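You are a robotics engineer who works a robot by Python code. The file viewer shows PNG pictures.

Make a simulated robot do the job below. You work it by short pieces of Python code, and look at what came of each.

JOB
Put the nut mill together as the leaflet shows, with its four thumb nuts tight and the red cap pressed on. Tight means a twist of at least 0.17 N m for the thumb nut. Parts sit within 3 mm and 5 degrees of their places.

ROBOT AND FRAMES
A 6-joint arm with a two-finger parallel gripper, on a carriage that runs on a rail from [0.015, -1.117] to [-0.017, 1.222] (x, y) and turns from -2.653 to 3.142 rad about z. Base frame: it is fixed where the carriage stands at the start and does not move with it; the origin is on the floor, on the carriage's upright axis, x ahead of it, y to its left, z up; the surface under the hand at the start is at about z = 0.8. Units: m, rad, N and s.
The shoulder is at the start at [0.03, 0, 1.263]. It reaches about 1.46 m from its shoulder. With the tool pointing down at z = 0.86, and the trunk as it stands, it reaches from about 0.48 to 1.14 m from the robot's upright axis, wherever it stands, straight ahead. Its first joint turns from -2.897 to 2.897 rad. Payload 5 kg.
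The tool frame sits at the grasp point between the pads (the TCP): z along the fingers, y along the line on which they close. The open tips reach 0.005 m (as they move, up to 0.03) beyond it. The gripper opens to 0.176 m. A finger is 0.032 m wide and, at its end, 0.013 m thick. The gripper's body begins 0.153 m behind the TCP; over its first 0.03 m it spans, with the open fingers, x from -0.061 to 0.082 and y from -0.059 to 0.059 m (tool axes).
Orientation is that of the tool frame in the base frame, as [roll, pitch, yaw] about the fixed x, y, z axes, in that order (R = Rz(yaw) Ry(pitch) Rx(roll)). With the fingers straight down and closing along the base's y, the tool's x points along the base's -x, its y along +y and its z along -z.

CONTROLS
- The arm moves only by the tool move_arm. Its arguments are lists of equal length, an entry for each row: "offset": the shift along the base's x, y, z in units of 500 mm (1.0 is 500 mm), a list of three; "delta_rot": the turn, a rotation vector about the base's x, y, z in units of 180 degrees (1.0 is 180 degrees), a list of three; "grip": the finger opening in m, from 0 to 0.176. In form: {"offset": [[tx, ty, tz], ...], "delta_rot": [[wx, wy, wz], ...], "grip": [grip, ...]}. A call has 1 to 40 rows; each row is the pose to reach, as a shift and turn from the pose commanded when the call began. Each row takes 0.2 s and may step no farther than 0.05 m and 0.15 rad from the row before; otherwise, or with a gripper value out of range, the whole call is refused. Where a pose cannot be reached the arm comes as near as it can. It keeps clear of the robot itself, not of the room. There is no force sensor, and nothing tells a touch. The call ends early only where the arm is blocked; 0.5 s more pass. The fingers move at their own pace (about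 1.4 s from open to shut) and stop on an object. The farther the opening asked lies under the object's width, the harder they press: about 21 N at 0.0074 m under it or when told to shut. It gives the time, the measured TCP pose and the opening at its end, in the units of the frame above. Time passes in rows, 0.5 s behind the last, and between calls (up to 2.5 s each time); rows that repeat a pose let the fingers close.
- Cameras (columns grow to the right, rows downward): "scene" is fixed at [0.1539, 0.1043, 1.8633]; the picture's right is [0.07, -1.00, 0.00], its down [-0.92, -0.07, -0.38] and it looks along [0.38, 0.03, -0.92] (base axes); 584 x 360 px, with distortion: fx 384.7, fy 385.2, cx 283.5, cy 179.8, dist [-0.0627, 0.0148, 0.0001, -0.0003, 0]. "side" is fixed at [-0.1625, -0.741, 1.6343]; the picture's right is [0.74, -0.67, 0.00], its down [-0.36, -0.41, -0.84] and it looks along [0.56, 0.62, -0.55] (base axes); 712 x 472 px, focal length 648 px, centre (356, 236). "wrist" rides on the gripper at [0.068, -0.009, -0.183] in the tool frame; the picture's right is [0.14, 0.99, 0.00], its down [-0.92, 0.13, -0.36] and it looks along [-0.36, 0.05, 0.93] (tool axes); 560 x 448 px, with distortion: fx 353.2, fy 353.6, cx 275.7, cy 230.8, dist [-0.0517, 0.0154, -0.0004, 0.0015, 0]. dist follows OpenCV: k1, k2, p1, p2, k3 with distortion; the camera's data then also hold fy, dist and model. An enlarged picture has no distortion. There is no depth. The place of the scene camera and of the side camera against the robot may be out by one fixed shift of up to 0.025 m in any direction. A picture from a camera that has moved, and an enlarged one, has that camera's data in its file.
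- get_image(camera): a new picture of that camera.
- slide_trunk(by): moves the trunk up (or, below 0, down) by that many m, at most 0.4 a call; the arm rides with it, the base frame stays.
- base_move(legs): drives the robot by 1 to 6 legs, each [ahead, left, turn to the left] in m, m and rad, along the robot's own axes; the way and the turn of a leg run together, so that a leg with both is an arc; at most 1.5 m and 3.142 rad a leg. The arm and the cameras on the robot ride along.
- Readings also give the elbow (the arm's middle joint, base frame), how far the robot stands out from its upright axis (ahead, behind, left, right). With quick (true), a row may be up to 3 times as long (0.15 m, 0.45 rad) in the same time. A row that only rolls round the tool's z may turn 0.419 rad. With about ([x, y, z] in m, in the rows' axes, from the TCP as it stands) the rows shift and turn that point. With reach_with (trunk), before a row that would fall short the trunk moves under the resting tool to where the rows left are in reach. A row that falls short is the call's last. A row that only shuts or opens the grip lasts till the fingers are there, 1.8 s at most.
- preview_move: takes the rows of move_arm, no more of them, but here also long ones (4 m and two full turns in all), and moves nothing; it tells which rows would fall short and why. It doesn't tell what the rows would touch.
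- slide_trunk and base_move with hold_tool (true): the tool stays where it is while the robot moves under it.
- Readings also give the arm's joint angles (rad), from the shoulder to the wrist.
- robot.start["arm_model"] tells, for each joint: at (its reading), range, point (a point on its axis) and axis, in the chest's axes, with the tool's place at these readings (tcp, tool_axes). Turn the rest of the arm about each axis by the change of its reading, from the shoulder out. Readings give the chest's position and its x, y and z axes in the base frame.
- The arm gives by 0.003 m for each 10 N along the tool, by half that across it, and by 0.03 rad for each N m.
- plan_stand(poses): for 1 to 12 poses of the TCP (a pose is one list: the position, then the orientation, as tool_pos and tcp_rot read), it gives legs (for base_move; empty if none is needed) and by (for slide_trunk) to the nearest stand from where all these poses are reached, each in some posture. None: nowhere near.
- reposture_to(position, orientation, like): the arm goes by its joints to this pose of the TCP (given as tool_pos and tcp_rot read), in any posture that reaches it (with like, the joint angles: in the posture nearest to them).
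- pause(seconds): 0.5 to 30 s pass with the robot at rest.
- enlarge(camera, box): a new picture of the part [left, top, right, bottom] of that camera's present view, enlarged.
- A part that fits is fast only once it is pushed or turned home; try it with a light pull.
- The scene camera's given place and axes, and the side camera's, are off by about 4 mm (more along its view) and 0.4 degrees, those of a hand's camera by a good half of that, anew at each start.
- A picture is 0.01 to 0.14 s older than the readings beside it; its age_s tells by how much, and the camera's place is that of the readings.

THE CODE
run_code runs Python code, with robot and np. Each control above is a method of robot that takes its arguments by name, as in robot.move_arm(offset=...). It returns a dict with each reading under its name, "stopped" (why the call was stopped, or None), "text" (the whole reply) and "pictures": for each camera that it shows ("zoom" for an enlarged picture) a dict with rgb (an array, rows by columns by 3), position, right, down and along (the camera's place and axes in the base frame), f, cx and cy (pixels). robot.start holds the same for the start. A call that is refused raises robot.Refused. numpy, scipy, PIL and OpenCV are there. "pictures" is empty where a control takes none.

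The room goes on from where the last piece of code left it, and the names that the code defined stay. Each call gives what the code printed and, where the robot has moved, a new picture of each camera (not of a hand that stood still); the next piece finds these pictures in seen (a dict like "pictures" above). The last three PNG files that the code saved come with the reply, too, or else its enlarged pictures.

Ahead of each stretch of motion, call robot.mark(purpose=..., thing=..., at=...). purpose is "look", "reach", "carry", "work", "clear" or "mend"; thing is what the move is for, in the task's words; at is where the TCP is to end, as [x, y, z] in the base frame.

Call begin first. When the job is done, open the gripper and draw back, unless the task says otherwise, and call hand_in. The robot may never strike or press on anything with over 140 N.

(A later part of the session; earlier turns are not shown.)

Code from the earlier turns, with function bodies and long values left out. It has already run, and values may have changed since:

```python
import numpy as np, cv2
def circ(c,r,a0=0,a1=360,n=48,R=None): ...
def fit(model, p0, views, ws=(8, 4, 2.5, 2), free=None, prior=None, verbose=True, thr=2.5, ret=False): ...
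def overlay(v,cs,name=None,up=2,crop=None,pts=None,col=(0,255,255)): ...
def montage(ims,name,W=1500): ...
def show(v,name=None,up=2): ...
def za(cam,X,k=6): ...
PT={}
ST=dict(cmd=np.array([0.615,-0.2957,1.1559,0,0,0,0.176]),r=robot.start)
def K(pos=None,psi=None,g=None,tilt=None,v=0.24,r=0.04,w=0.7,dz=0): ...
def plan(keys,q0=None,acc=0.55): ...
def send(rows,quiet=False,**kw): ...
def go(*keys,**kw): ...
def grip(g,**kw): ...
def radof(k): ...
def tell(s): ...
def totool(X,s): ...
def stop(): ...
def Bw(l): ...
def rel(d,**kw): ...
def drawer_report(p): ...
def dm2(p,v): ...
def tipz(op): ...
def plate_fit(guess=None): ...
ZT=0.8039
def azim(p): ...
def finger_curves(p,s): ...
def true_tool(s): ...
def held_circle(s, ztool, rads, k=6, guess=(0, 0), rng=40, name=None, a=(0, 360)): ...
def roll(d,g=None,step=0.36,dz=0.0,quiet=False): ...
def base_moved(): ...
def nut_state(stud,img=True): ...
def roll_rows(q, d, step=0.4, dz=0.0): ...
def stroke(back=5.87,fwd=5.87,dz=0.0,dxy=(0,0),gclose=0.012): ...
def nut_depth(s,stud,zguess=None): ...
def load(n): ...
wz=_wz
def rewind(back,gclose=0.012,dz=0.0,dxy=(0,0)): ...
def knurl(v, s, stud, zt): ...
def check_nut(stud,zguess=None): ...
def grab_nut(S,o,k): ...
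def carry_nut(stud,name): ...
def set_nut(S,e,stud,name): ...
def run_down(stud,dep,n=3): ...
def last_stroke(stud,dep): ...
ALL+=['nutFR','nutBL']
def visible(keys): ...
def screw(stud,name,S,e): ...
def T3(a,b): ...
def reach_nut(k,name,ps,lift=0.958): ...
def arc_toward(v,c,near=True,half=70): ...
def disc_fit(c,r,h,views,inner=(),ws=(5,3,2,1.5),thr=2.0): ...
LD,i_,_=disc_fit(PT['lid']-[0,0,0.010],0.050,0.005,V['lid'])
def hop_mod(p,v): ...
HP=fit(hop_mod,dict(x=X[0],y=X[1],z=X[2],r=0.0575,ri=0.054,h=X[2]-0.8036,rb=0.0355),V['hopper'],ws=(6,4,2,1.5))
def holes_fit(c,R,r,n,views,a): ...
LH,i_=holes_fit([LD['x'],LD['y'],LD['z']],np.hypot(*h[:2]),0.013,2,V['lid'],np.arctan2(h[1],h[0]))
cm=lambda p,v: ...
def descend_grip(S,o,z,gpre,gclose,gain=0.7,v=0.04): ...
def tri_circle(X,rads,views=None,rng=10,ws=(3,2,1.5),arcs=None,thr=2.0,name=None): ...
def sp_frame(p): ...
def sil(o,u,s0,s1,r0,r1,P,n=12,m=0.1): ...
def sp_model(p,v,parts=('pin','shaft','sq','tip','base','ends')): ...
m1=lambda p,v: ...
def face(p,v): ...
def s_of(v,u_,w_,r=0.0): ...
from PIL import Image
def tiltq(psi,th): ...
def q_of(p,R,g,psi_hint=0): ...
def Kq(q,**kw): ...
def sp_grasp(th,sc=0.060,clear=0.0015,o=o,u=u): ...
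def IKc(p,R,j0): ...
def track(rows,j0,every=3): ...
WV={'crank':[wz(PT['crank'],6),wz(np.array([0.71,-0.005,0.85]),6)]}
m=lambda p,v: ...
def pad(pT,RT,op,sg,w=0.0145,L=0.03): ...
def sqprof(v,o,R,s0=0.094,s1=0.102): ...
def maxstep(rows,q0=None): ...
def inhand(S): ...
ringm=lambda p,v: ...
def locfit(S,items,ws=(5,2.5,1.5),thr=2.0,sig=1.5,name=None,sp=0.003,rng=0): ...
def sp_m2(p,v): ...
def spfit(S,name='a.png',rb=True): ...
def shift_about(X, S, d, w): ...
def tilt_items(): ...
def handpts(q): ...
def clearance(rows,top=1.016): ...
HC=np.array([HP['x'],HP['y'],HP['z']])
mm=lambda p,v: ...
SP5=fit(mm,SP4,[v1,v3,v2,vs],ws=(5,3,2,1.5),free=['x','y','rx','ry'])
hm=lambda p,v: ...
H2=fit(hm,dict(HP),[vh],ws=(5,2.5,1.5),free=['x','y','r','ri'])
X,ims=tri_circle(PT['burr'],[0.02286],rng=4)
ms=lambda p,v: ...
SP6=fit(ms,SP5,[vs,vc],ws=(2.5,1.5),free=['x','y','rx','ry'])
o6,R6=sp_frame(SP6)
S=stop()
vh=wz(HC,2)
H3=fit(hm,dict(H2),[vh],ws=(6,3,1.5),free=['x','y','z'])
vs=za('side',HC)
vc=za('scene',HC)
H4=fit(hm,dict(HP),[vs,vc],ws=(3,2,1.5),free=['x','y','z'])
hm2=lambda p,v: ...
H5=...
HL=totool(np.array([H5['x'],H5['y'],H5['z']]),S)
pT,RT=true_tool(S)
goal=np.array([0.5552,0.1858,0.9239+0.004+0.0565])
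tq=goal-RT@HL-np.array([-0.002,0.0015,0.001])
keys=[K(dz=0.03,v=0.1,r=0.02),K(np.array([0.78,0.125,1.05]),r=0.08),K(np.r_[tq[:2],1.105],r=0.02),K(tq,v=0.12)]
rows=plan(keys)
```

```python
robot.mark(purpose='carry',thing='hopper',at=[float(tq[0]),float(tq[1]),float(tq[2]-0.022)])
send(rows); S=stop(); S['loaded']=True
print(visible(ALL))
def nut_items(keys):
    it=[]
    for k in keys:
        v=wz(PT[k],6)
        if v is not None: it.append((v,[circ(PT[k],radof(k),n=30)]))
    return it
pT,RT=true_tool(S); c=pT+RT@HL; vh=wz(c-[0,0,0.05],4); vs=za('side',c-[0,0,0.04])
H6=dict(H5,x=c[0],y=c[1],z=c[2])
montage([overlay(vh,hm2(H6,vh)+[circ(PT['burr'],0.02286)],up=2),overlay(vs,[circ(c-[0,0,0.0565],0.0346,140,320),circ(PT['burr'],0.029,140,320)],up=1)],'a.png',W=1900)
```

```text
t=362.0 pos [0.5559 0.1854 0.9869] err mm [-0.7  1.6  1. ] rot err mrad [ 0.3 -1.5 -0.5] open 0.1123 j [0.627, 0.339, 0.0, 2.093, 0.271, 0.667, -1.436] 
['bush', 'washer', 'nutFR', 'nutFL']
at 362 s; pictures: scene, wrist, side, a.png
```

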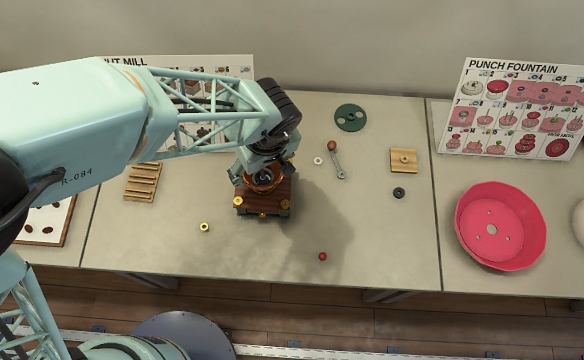

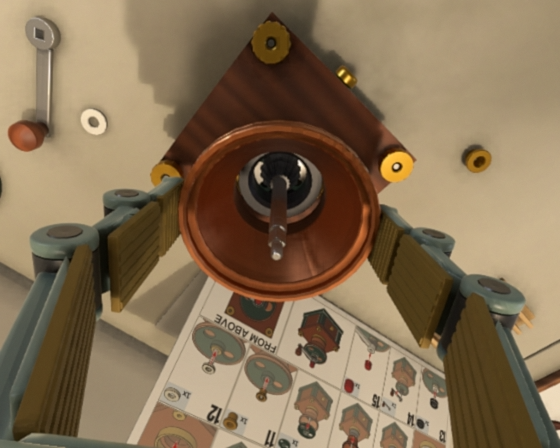

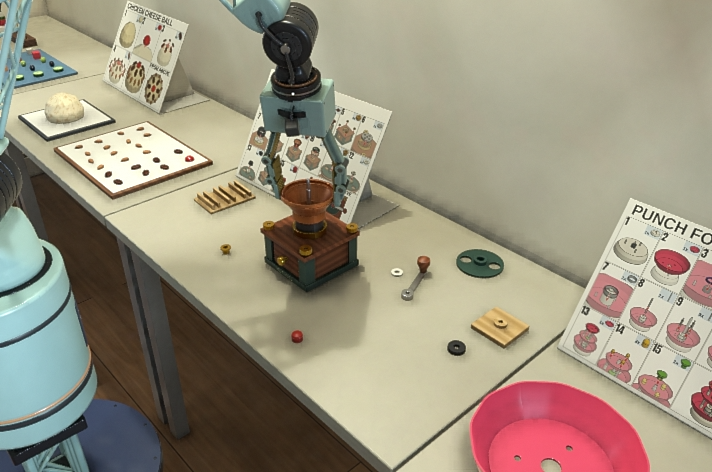

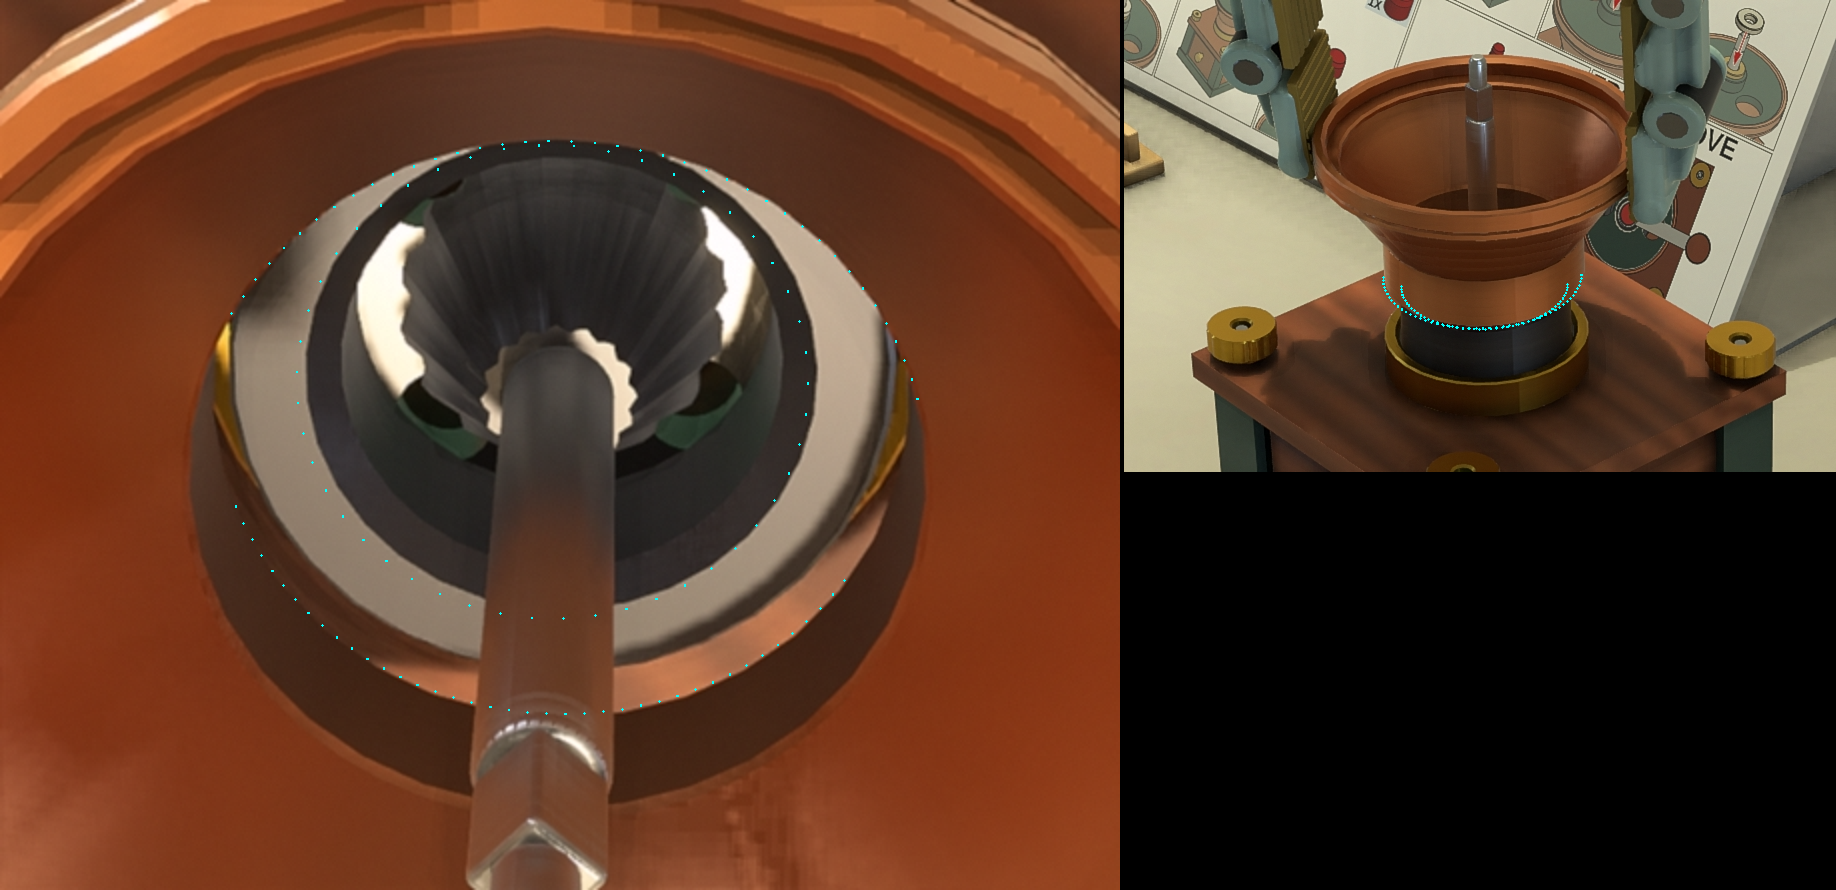

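```python
items=nut_items(['nutFR','nutFL','washer','bush'])+[(vh,[circ(PT['burr'],0.02286)])]
locfit(S,items,rng=25,name='a.png',sp=0.0015)
pT,RT=true_tool(S); c=pT+RT@HL; H6=dict(H5,x=c[0],y=c[1],z=c[2])
H6=fit(lambda p,v:hm2(p,v)[:2],H6,[vh],ws=(3,1.5),free=['x','y']); print('neck - ring',1000*(np.array([H6['x'],H6['y'],H6['z']-0.0565])-PT['burr']))
WV['crank']+=[wz(PT['crank'],6),wz(np.array([0.71,-0.005,0.85]),6),wz(np.array([0.67,-0.02,0.83]),2.5)]
montage([show(v,up=1) for v in WV['crank']],'b.png',W=1700)
```

```text
[ 0.2  0.2  0.1  0.3 -0.5  0.3 -0.2 -0.3  0.  -0.6 -0.3  0.6  0.   0.1  0.5  0.5]
locfit med px 0.42 [27, 30, 30, 30, 40]
stop 80 true TCP [0.5552 0.1861 0.9869] minus cmd [-1.4   2.26  1.02] rot [-0.5 -2.3 -2.1]
{'x': 0.55595, 'y': 0.1866} med|r| 0.55 n=72
neck - ring [0.9027 0.9753 4.0598]
at 362 s; pictures: a.png, b.png
```

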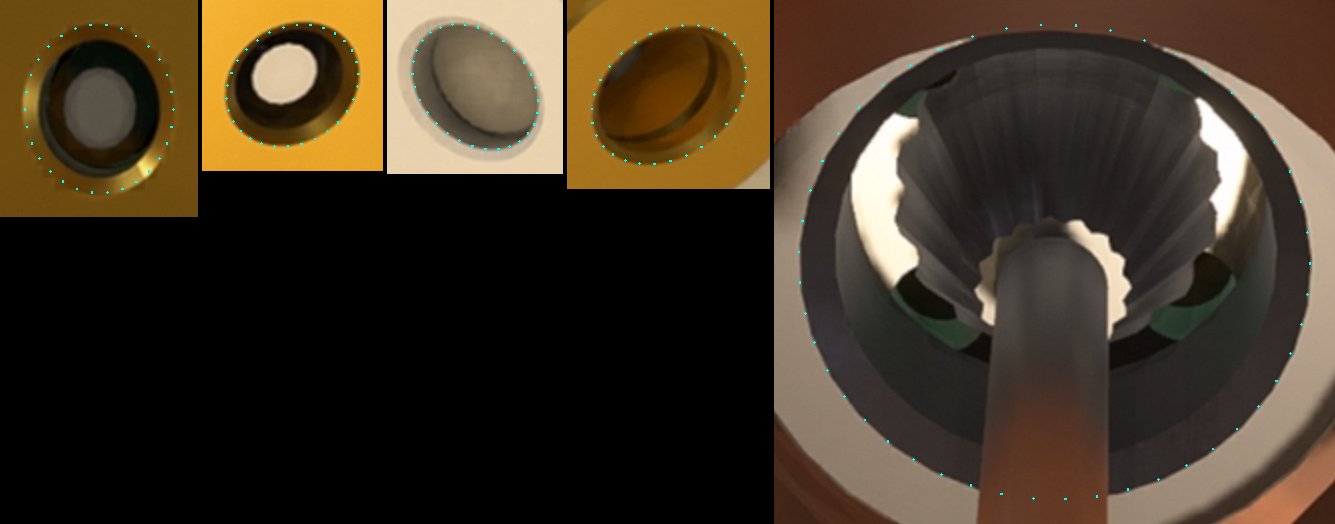

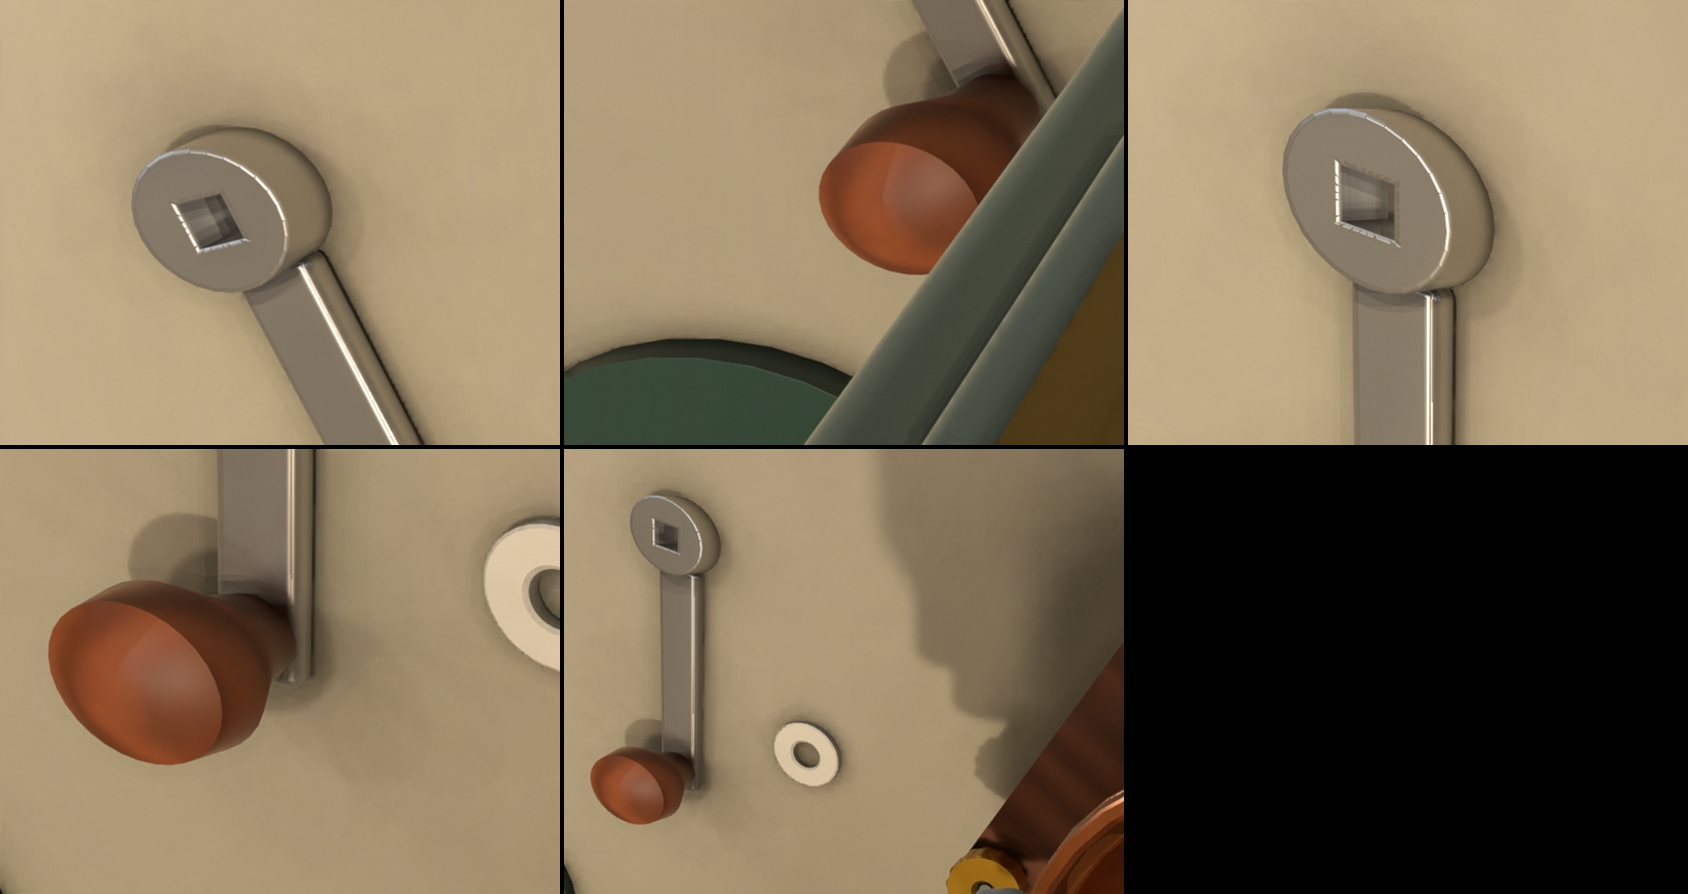

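```python
go(rel([-0.0005,-0.0006,-0.003],v=0.02,r=0.001),rel([-0.0005,-0.0006,-0.0218],v=0.03))
S=stop(); S['loaded']=True
pT,RT=true_tool(S); c=pT+RT@HL; vh=wz(c-[0,0,0.05],4); vs=za('side',c-[0,0,0.03])
items=nut_items(['nutFR','nutFL','washer','bush'])
locfit(S,items,rng=25,sp=0.0015)
pT,RT=true_tool(S); c=pT+RT@HL; H6=dict(H5,x=c[0],y=c[1],z=c[2]); print(c,c[2]-0.0565)
montage([overlay(vh,hm2(H6,vh)[1:]+[circ(PT['burr'],0.02286)],up=1),overlay(vs,[circ(c-[0,0,0.0565],0.0346,140,320),circ(c,0.0564)],up=2)],'a.png',W=2000)
```

```text
t=363.4 pos [0.5562 0.1843 0.9647] err mm [0.1 1.1 0.6] rot err mrad [ 0.3 -1.5 -0.5] open 0.1123 j [0.628, 0.365, 0.0, 2.112, 0.286, 0.625, -1.459] 
[ 0.3 -0.1  0.1  0.6 -0.2  0.1 -0.4 -0.7 -0.1  0.2 -0.1 -0.2  0.6  0.3]
locfit med px 0.42 [30, 30, 30, 30]
stop 81 true TCP [0.5549 0.1846 0.9651] minus cmd [-1.18  1.39  1.01] rot [-1.1 -2.8 -2.1]
[0.5555 0.1851 0.9626] 0.9061102258219407
at 363 s; pictures: scene, wrist, side, a.png
```

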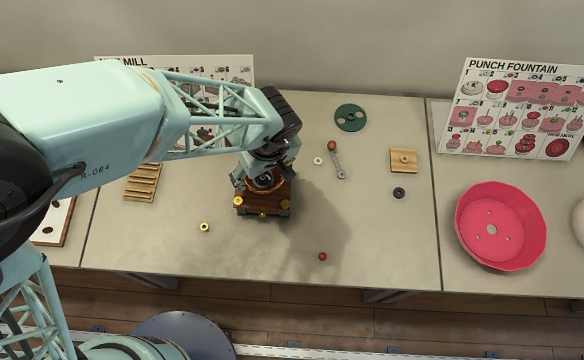

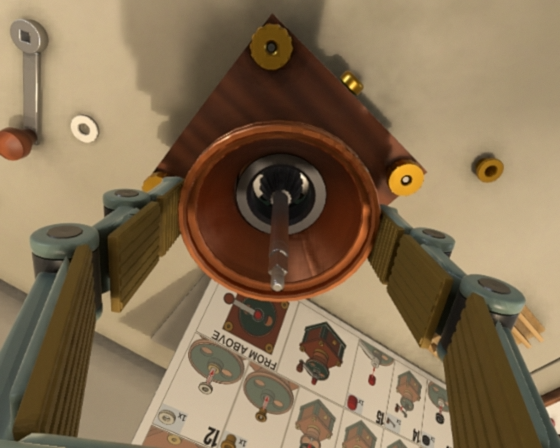

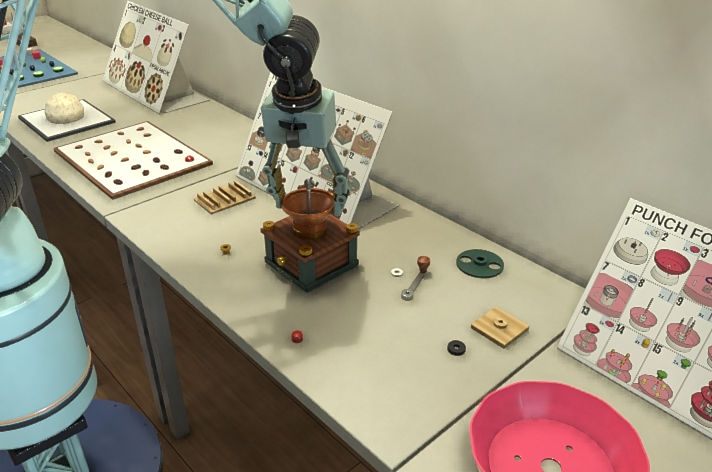

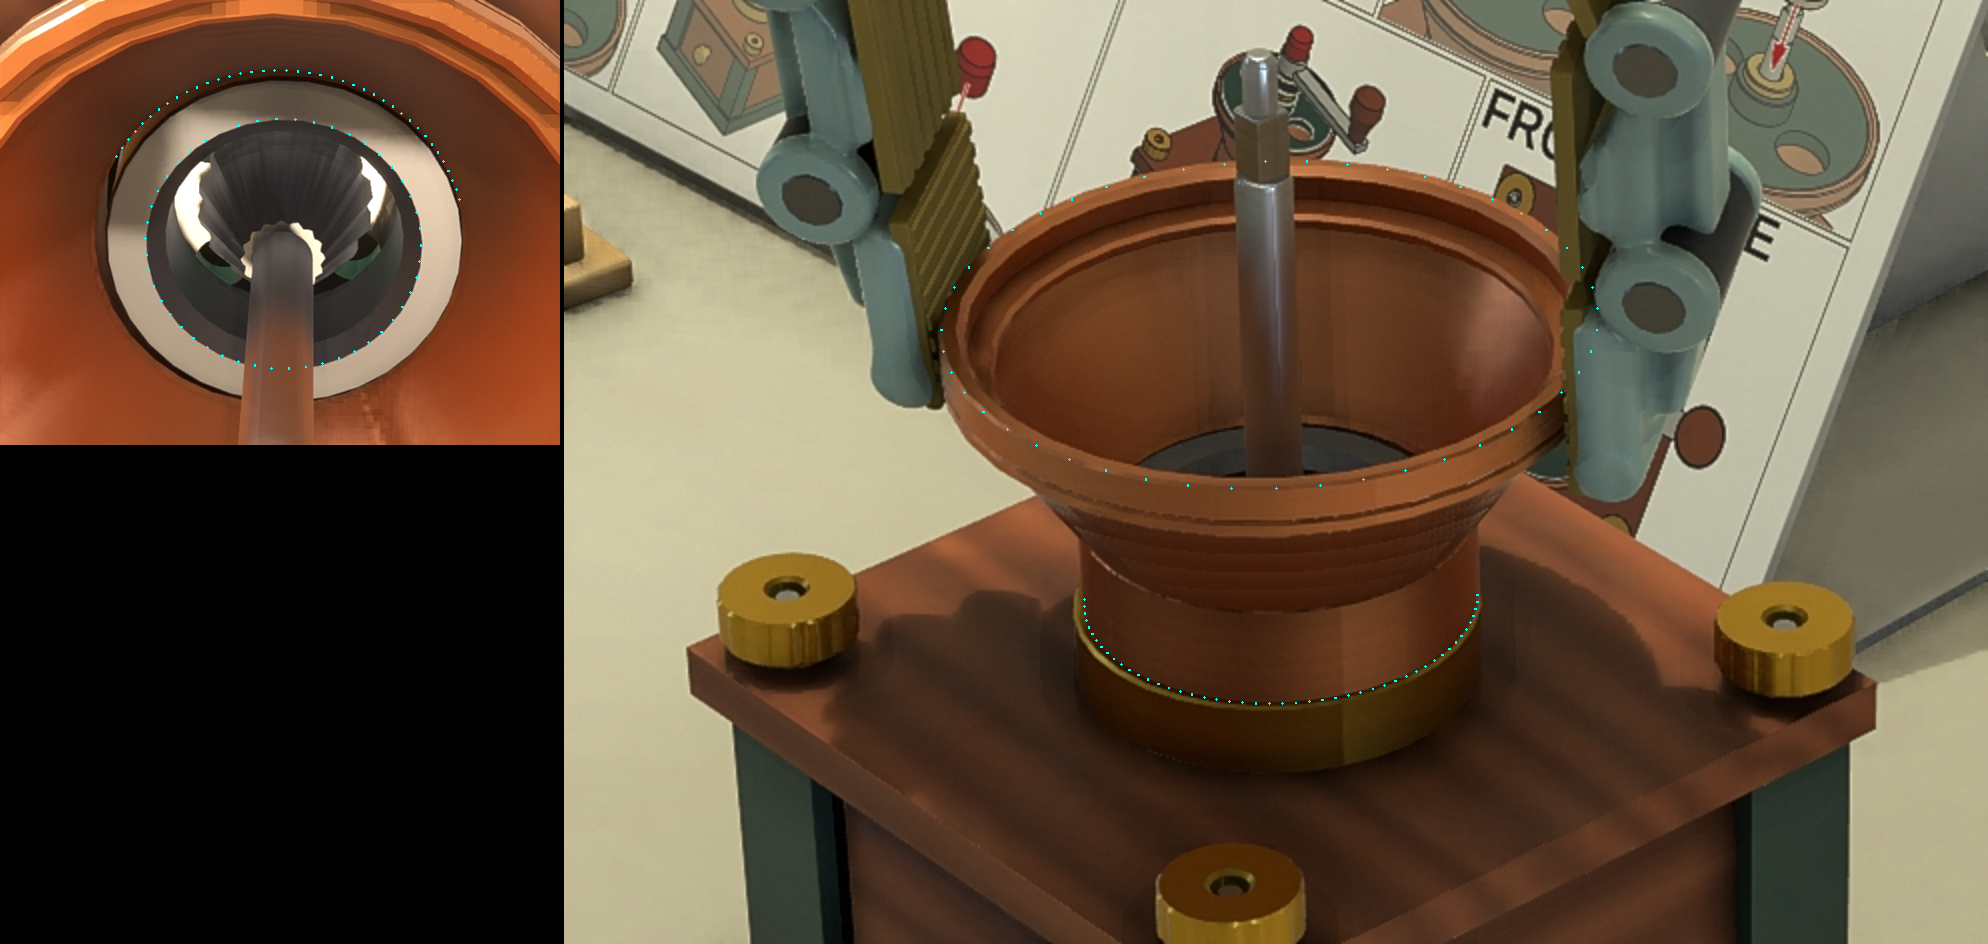

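```python
go(rel([0.0001,0.0007,-0.0007],v=0.01))
robot.mark(purpose='clear',thing='hopper',at=[float(x) for x in ST['cmd'][:3]])
grip(0.126)
S=stop(); S['loaded']=True
items=nut_items(['nutFR','nutFL','washer','bush'])
locfit(S,items,rng=25,sp=0.0015)
c=np.array([0.5557,0.186,0.9623]); vh=wz(c-[0,0,0.05],4); vs=za('side',c-[0,0,0.03]); vh2=wz(c,2)
H6=dict(H5,x=c[0],y=c[1],z=c[2])
H6=fit(lambda p,v:hm2(p,v)[1:],H6,[vh2],ws=(3,1.5),free=['x','y'])
c=np.array([H6['x'],H6['y'],H6['z']])
montage([overlay(vh2,hm2(H6,vh2)[1:]+[circ(PT['burr'],0.02286)],up=2,crop=80),overlay(vs,[circ(c-[0,0,0.0565],0.0346,140,320),circ(c,0.0564)],up=1)],'a.png',W=2000)
print(LH, np.degrees(LH['a']))
```

```text
t=364.0 pos [0.5562 0.1854 0.9643] err mm [-0.   1.5  0.9] rot err mrad [ 0.3 -1.5 -0.5] open 0.1123 j [0.627, 0.365, 0.0, 2.114, 0.284, 0.623, -1.457] 
t=364.5 pos [0.5562 0.1853 0.9644] err mm [-0.   1.4  1. ] rot err mrad [ 0.3 -1.5 -0.5] open 0.1259 j [0.627, 0.363, 0.0, 2.114, 0.284, 0.623, -1.457] 
[ 0.5 -0.2  0.1  0.3 -0.4  0.5 -0.4 -0.6  0.1  0.3 -0.   0.1  0.7  0.8]
locfit med px 0.33 [27, 29, 30, 30]
stop 82 true TCP [0.5548 0.1854 0.9647] minus cmd [-1.38  1.5   1.31] rot [-1.9 -2.1 -1.7]
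{'x': 0.55657, 'y': 0.18647} med|r| 0.41 n=76
{'x': 0.8324517534225949, 'y': -0.06070448626667159, 'z': 0.8093298237053117, 'R': 0.03201329078271755, 'r': 0.012862570305653898, 'a': -1.127155292464691} -64.58124111406076
at 365 s; pictures: scene, wrist, side, a.png
```

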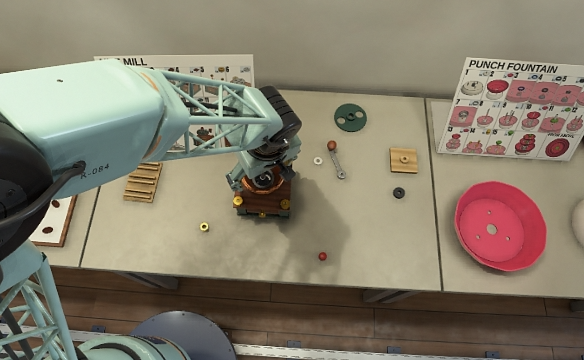

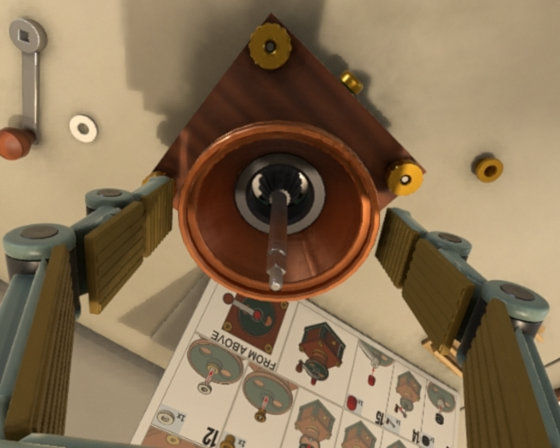

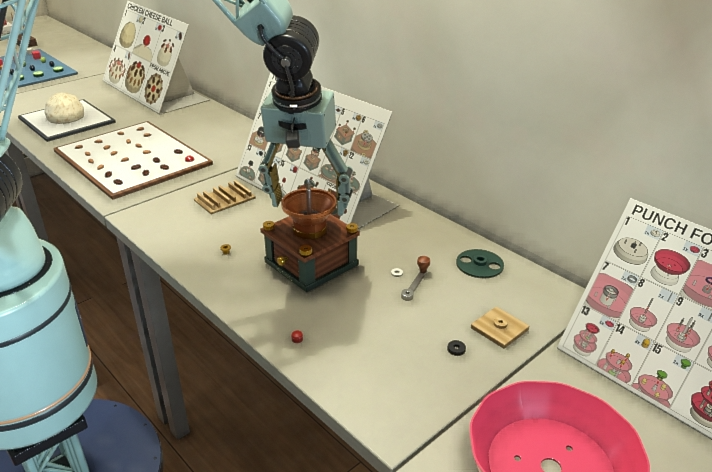

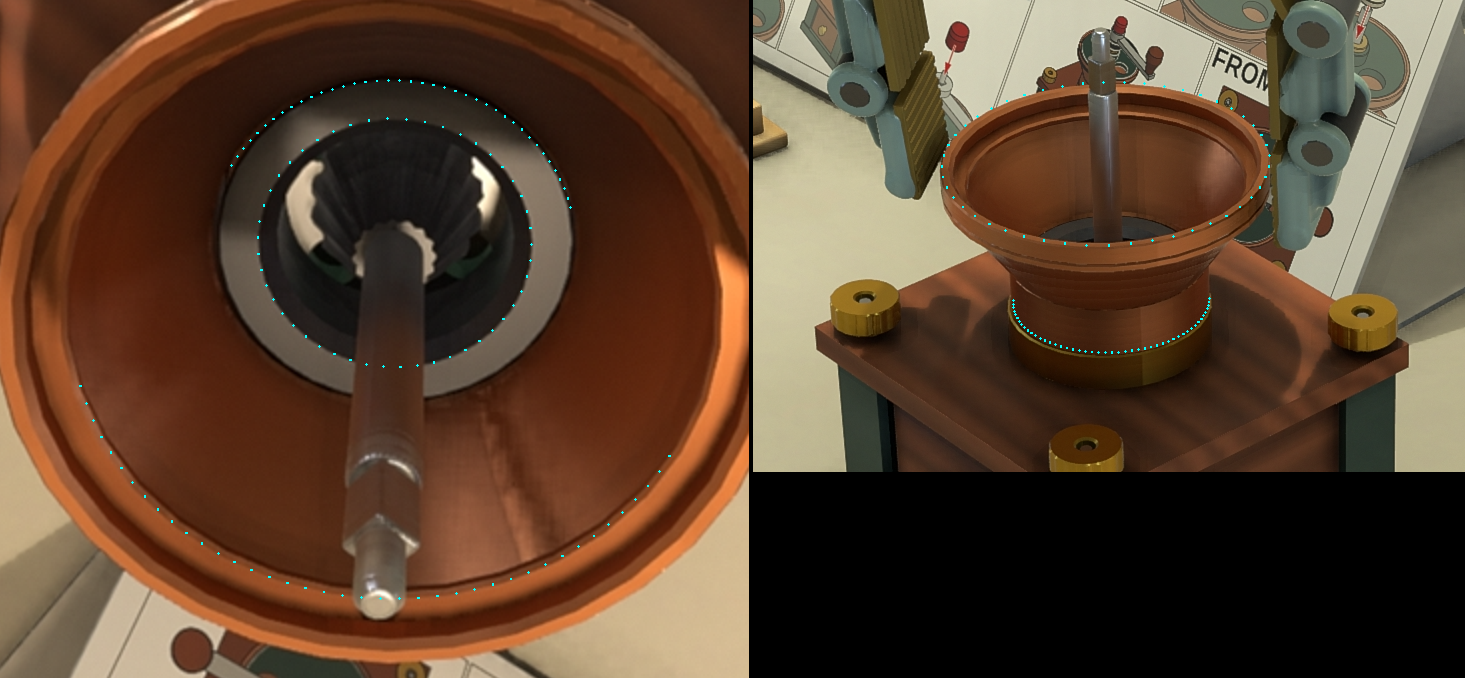

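```python
BIAS=np.array([-0.0013,0.0015,0.0009])
LC=np.array([LD['x'],LD['y'],0.835]); qp=np.r_[LC+[0,0,0.018]-BIAS,1.25,0,0,0.044]
keys=[K(dz=0.095,v=0.2,r=0.035),Kq(qp,dz=0.09,r=0.08),Kq(qp,v=0.15)]
rows=plan(keys); print(len(rows),maxstep(rows),clearance(rows))
assert clearance(rows)['spindle']>20 and maxstep(rows)[1]<0.149
robot.mark(purpose='reach',thing='lid',at=[float(x) for x in LC])
send(rows); S=stop(); tell(S); print(visible(ALL))
vl=wz(PT['lid'],2)
def lidm(p,v):
    c=np.array([p['x'],p['y'],p['z']]); a=p['a']; d=np.array([np.cos(a),np.sin(a),0])*p['R']
    return [circ(c+[0,0,p['hh']],p['rc'],n=30),circ(c+[0,0,p['hh']],p['ro'],n=30),circ(c+d,p['rh'],n=30),circ(c-d,p['rh'],n=30),circ(c,p['r'],n=80)]
L1=dict(x=LD['x'],y=LD['y'],z=LD['z'],a=LH['a'],R=0.032,rh=0.01286,r=0.0518,hh=0.0097,rc=0.0083,ro=0.0135)
overlay(vl,lidm(L1,vl),'a.png',up=2)
```

```text
14 (np.float64(0.04680719023934411), 0.08102193889045659) {'wall': 17, 'leaf': 189, 'spindle': 15, 'table': 25}
Traceback (most recent call last):
  File "code136", line 5, in <module>
    assert clearance(rows)['spindle']>20 and maxstep(rows)[1]<0.149
           ^^^^^^^^^^^^^^^^^^^^^^^^^^^^^^^^^^^^^^^^^^^^^^^^^^^^^^^^
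AssertionError
at 365 s; pictures: none, as the robot has not moved
```

```python
keys=[K(dz=0.105,v=0.2,r=0.035),Kq(qp,dz=0.11,r=0.08),Kq(qp,v=0.15)]
rows=plan(keys); print(len(rows),maxstep(rows),clearance(rows))
assert clearance(rows)['spindle']>20 and maxstep(rows)[1]<0.149
robot.mark(purpose='reach',thing='lid',at=[float(x) for x in LC])
send(rows); S=stop(); tell(S); print(visible(ALL))
vl=wz(PT['lid'],2)
def lidm(p,v):
    c=np.array([p['x'],p['y'],p['z']]); a=p['a']; d=np.array([np.cos(a),np.sin(a),0])*p['R']
    return [circ(c+[0,0,p['hh']],p['rc'],n=30),circ(c+[0,0,p['hh']],p['ro'],n=30),circ(c+d,p['rh'],n=30),circ(c-d,p['rh'],n=30),circ(c,p['r'],n=80)]
L1=dict(x=LD['x'],y=LD['y'],z=LD['z'],a=LH['a'],R=0.032,rh=0.01286,r=0.0518,hh=0.0097,rc=0.0083,ro=0.0135)
overlay(vl,lidm(L1,vl),'a.png',up=2)
```

```text
15 (np.float64(0.045720324407897237), 0.0797297062981737) {'wall': 17, 'leaf': 189, 'spindle': 11, 'table': 25}
Traceback (most recent call last):
  File "code137", line 3, in <module>
    assert clearance(rows)['spindle']>20 and maxstep(rows)[1]<0.149
           ^^^^^^^^^^^^^^^^^^^^^^^^^^^^^^^^^^^^^^^^^^^^^^^^^^^^^^^^
AssertionError
at 365 s; pictures: none, as the robot has not moved
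```

```python
for q in rows: print(np.round(q,3),clearance([q]))
Image.new('RGB',(8,8)).save('a.png')
```

```text
[ 0.556  0.184  0.975  0.6    0.099 -0.144  0.126] {'wall': 302, 'leaf': 9000, 'spindle': 61, 'table': 153}
[ 0.556  0.184  1.007  0.6    0.099 -0.144  0.126] {'wall': 302, 'leaf': 9000, 'spindle': 61, 'table': 184}
[ 0.557  0.183  1.045  0.602  0.098 -0.144  0.126] {'wall': 301, 'leaf': 9000, 'spindle': 61, 'table': 222}
[ 0.579  0.163  1.059  0.654  0.09  -0.132  0.119] {'wall': 278, 'leaf': 9000, 'spindle': 37, 'table': 235}
[ 0.611  0.136  1.047  0.728  0.079 -0.116  0.11 ] {'wall': 245, 'leaf': 9000, 'spindle': 11, 'table': 221}
[ 0.644  0.106  1.035  0.805  0.067 -0.099  0.1  ] {'wall': 211, 'leaf': 9000, 'spindle': 45, 'table': 207}
[ 0.677  0.077  1.022  0.882  0.056 -0.082  0.09 ] {'wall': 178, 'leaf': 9000, 'spindle': 87, 'table': 193}
[ 0.709  0.048  1.01   0.959  0.044 -0.065  0.081] {'wall': 143, 'leaf': 9000, 'spindle': 133, 'table': 180}
[ 0.742  0.019  0.997  1.036  0.032 -0.047  0.071] {'wall': 109, 'leaf': 210, 'spindle': 181, 'table': 168}
[ 0.775 -0.01   0.985  1.113  0.021 -0.03   0.061] {'wall': 76, 'leaf': 234, 'spindle': 229, 'table': 156}
[ 0.806 -0.038  0.965  1.185  0.01  -0.014  0.052] {'wall': 45, 'leaf': 232, 'spindle': 275, 'table': 137}
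[ 0.827 -0.057  0.93   1.235  0.002 -0.003  0.046] {'wall': 23, 'leaf': 245, 'spindle': 296, 'table': 103}
[ 0.834 -0.062  0.89   1.25   0.    -0.     0.044] {'wall': 17, 'leaf': 189, 'spindle': 297, 'table': 63}
[ 0.834 -0.062  0.863  1.25   0.     0.     0.044] {'wall': 17, 'leaf': 189, 'spindle': 296, 'table': 35}
[ 0.834 -0.062  0.852  1.25   0.     0.     0.044] {'wall': 17, 'leaf': 189, 'spindle': 296, 'table': 25}
at 365 s; pictures: a.png
```

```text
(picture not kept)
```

```python
keys=[K(dz=0.10,v=0.2,r=0.035),K(np.array([0.68,0.075,1.065]),0.9,0.09,tiltq(0.9,-0.08),r=0.06),Kq(qp,dz=0.09,r=0.08),Kq(qp,v=0.15)]
rows=plan(keys); print(len(rows),maxstep(rows),clearance(rows))
assert clearance(rows)['spindle']>20 and maxstep(rows)[1]<0.149
robot.mark(purpose='reach',thing='lid',at=[float(x) for x in LC])
send(rows); S=stop(); tell(S); print(visible(ALL))
vl=wz(PT['lid'],2)
def lidm(p,v):
    c=np.array([p['x'],p['y'],p['z']]); a=p['a']; d=np.array([np.cos(a),np.sin(a),0])*p['R']
    return [circ(c+[0,0,p['hh']],p['rc'],n=30),circ(c+[0,0,p['hh']],p['ro'],n=30),circ(c+d,p['rh'],n=30),circ(c-d,p['rh'],n=30),circ(c,p['r'],n=80)]
L1=dict(x=LD['x'],y=LD['y'],z=LD['z'],a=LH['a'],R=0.032,rh=0.01286,r=0.0518,hh=0.0097,rc=0.0083,ro=0.0135)
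overlay(vl,lidm(L1,vl),'a.png',up=2)
```

```text
15 (np.float64(0.04574213881140426), 0.08701784616507915) {'wall': 17, 'leaf': 189, 'spindle': 28, 'table': 25}
t=368.1 pos [ 0.8332 -0.0615  0.856 ] err mm [-0.6  0.7  3.9] rot err mrad [-1.1 -0.1 -0.4] open 0.0442 j [0.607, 0.958, 0.0, 1.129, -0.002, 1.054, -1.859] 
stop 83 true TCP [ 0.8321 -0.0621  0.8556] minus cmd [-1.66  0.17  3.53] rot [-1.5  0.6  0. ]
['washer']
at 368 s; pictures: scene, wrist, side, a.png
```

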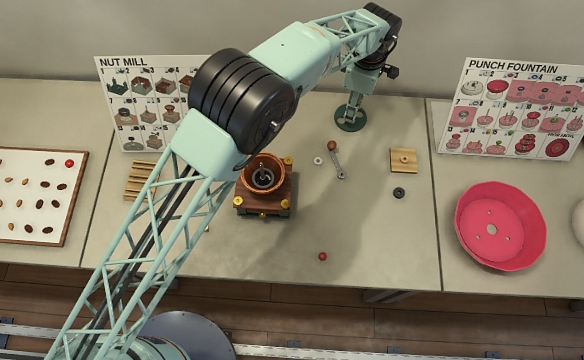

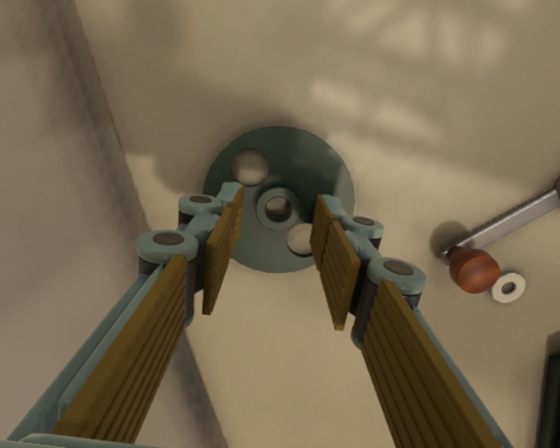

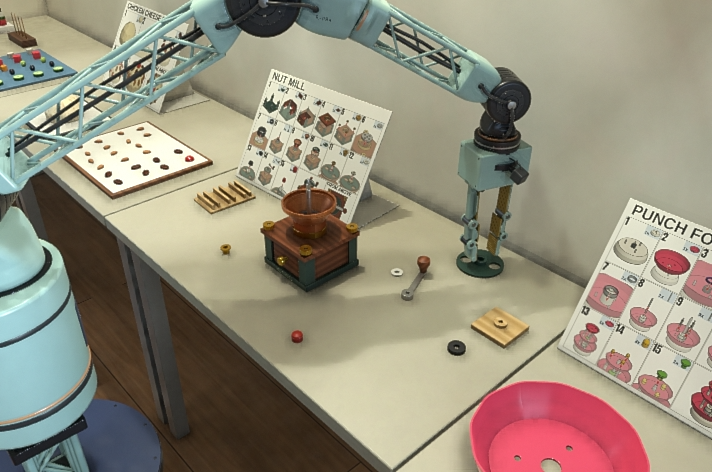

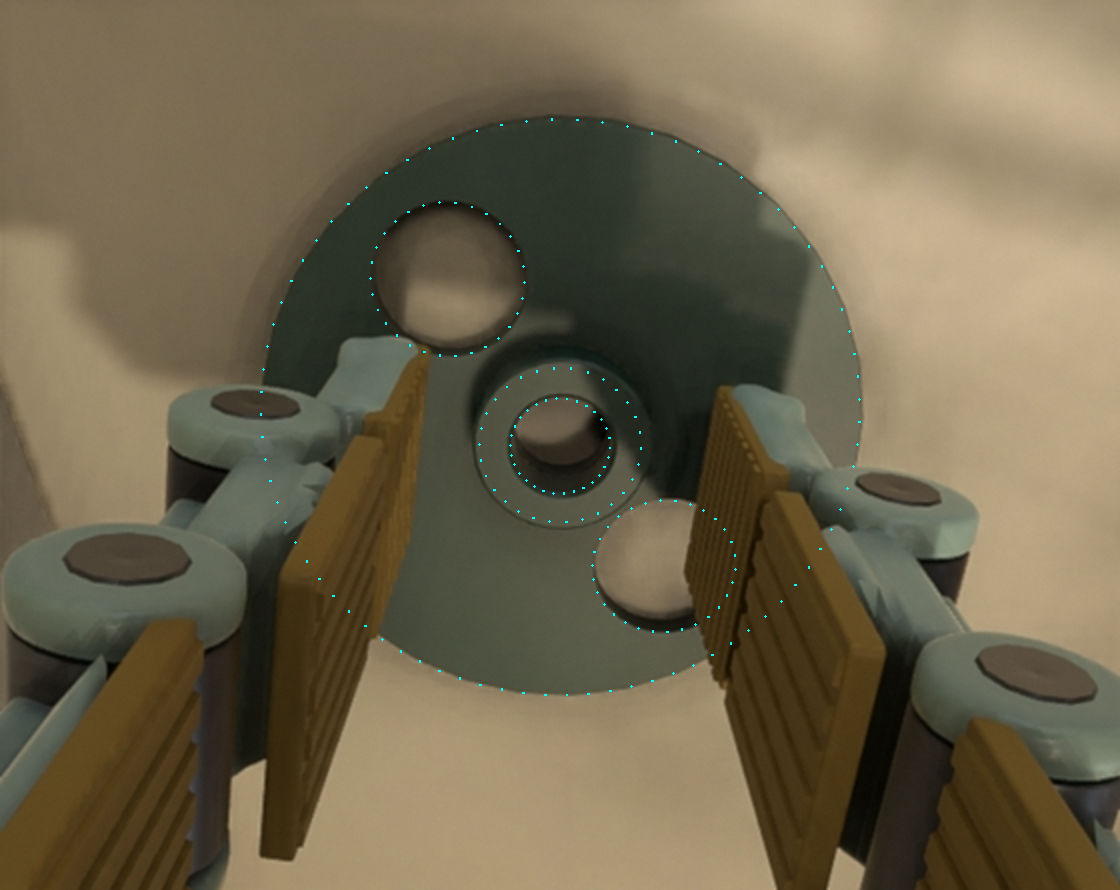

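```python
def lidm(p,v):
    c=np.array([p['x'],p['y'],p['z']]); a=p['a']; d=np.array([np.cos(a),np.sin(a),0])*p['R']
    return [circ(c+[0,0,p['hh']],p['rc'],n=30),circ(c+[0,0,p['hh']],p['ro'],n=30),circ(c+d,p['rh'],n=30),circ(c-d,p['rh'],n=30),circ(c,p['r'],n=80)]
L1.update(rc=0.009,ro=0.0142)
cs=lidm(L1,vl)
locfit(S,[(vl,cs[2:])]+nut_items(['washer']),sp=0.0015,ws=(4,2.5,1.5))
vl4=wz(PT['lid'],5)
L2=fit(lambda p,v:lidm(p,v) if v is vl else lidm(p,v)[:2],L1,[vl,vl4],ws=(3,2,1.5),free=['x','y','a','hh','rc','ro'],thr=1.5)
print(totool(np.array([L2['x'],L2['y'],L2['z']]),S),np.degrees(L2['a']))
c=np.array([0.5556,0.1859,0.9623]); vs=za('side',c); vc=za('scene',c)
hm3=lambda p,v:[circ([p['x'],p['y'],p['z']],p['r'],n=90),circ([p['x'],p['y'],p['z']],p['ri'],n=90)]
H7=fit(hm3,dict(HP,x=c[0],y=c[1],z=c[2]),[vs,vc],ws=(2.5,1.5),free=['x','y','z','r','ri'])
montage([overlay(vl4,lidm(L2,vl4)[:2],up=1),overlay(vs,hm3(H7,vs),up=2,crop=30),overlay(vc,hm3(H7,vc),up=2,crop=30)],'a.png',W=1900)
```

```text
locfit med px 0.31 [121, 30]
stop 83 true TCP [ 0.8326 -0.0617  0.855 ] minus cmd [-1.19  0.54  2.95] rot [-1.4  1.9  1.1]
{'x': 0.83258, 'y': -0.06073, 'a': -1.12526, 'hh': 0.01043, 'rc': 0.00912, 'ro': 0.01433} med|r| 0.25 n=239
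[-0.001   0.0002  0.0457] -64.47291008803748
{'x': 0.55532, 'y': 0.18554, 'z': 0.96266, 'r': 0.05627, 'ri': 0.05374} med|r| 0.23 n=326
at 368 s; pictures: a.png
```

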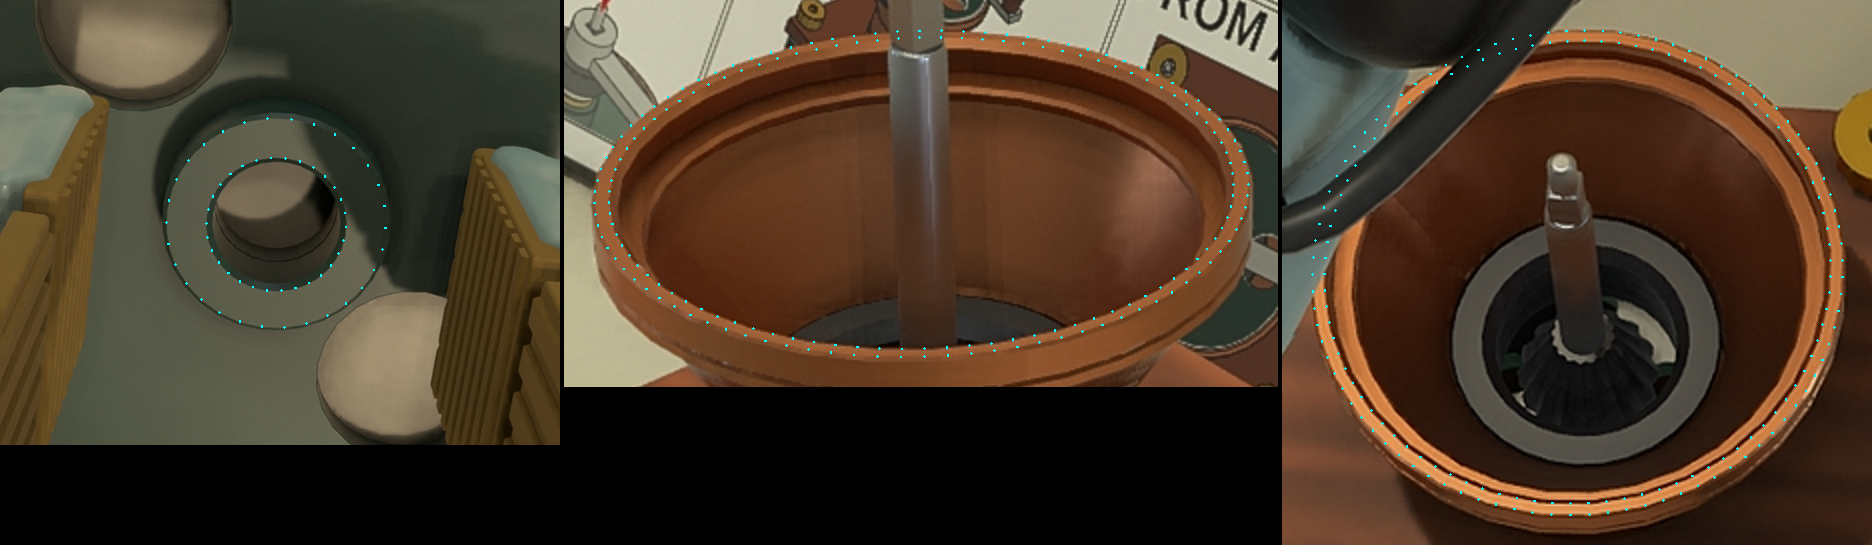

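```python
PT['hop']=np.array([0.5554,0.1857,0.9625])
oL=totool(np.array([L2['x'],L2['y'],L2['z']]),S)
descend_grip(S,oL,L2['z']+0.0260,0.038,0.016)
S=stop(); vl=wz(PT['lid'],2); vl4=wz(PT['lid'],5)
L3=fit(lambda p,v:lidm(p,v) if v is vl else lidm(p,v)[:2],L2,[vl,vl4],ws=(10,5,2.5,1.5),free=['x','y','z','a'],thr=1.5)
LL=totool(np.array([L3['x'],L3['y'],L3['z']]),S); print(LL,np.degrees(L3['a']))
montage([overlay(vl,lidm(L3,vl),up=2,crop=30),overlay(vl4,lidm(L3,vl4)[:2],up=1)],'a.png',W=1900)
```

```text
t=369.1 pos [ 0.8336 -0.062   0.8356] err mm [-0.2 -0.5  3.2] rot err mrad [-1.1 -0.1 -0.4] open 0.0385 j [0.606, 0.972, 0.0, 1.141, -0.002, 1.028, -1.859] 
t=369.8 pos [ 0.8334 -0.0617  0.8352] err mm [-0.4 -0.2  2.8] rot err mrad [ 0.8 -0.7 -0.4] open 0.03 j [0.607, 0.972, 0.0, 1.143, 0.0, 1.026, -1.859] 
{'x': 0.83253, 'y': -0.06118, 'z': 0.81013, 'a': -1.13163} med|r| 0.28 n=231
[-0.0001 -0.0001  0.0252] -64.83747889546285
at 370 s; pictures: scene, wrist, side, a.png
```

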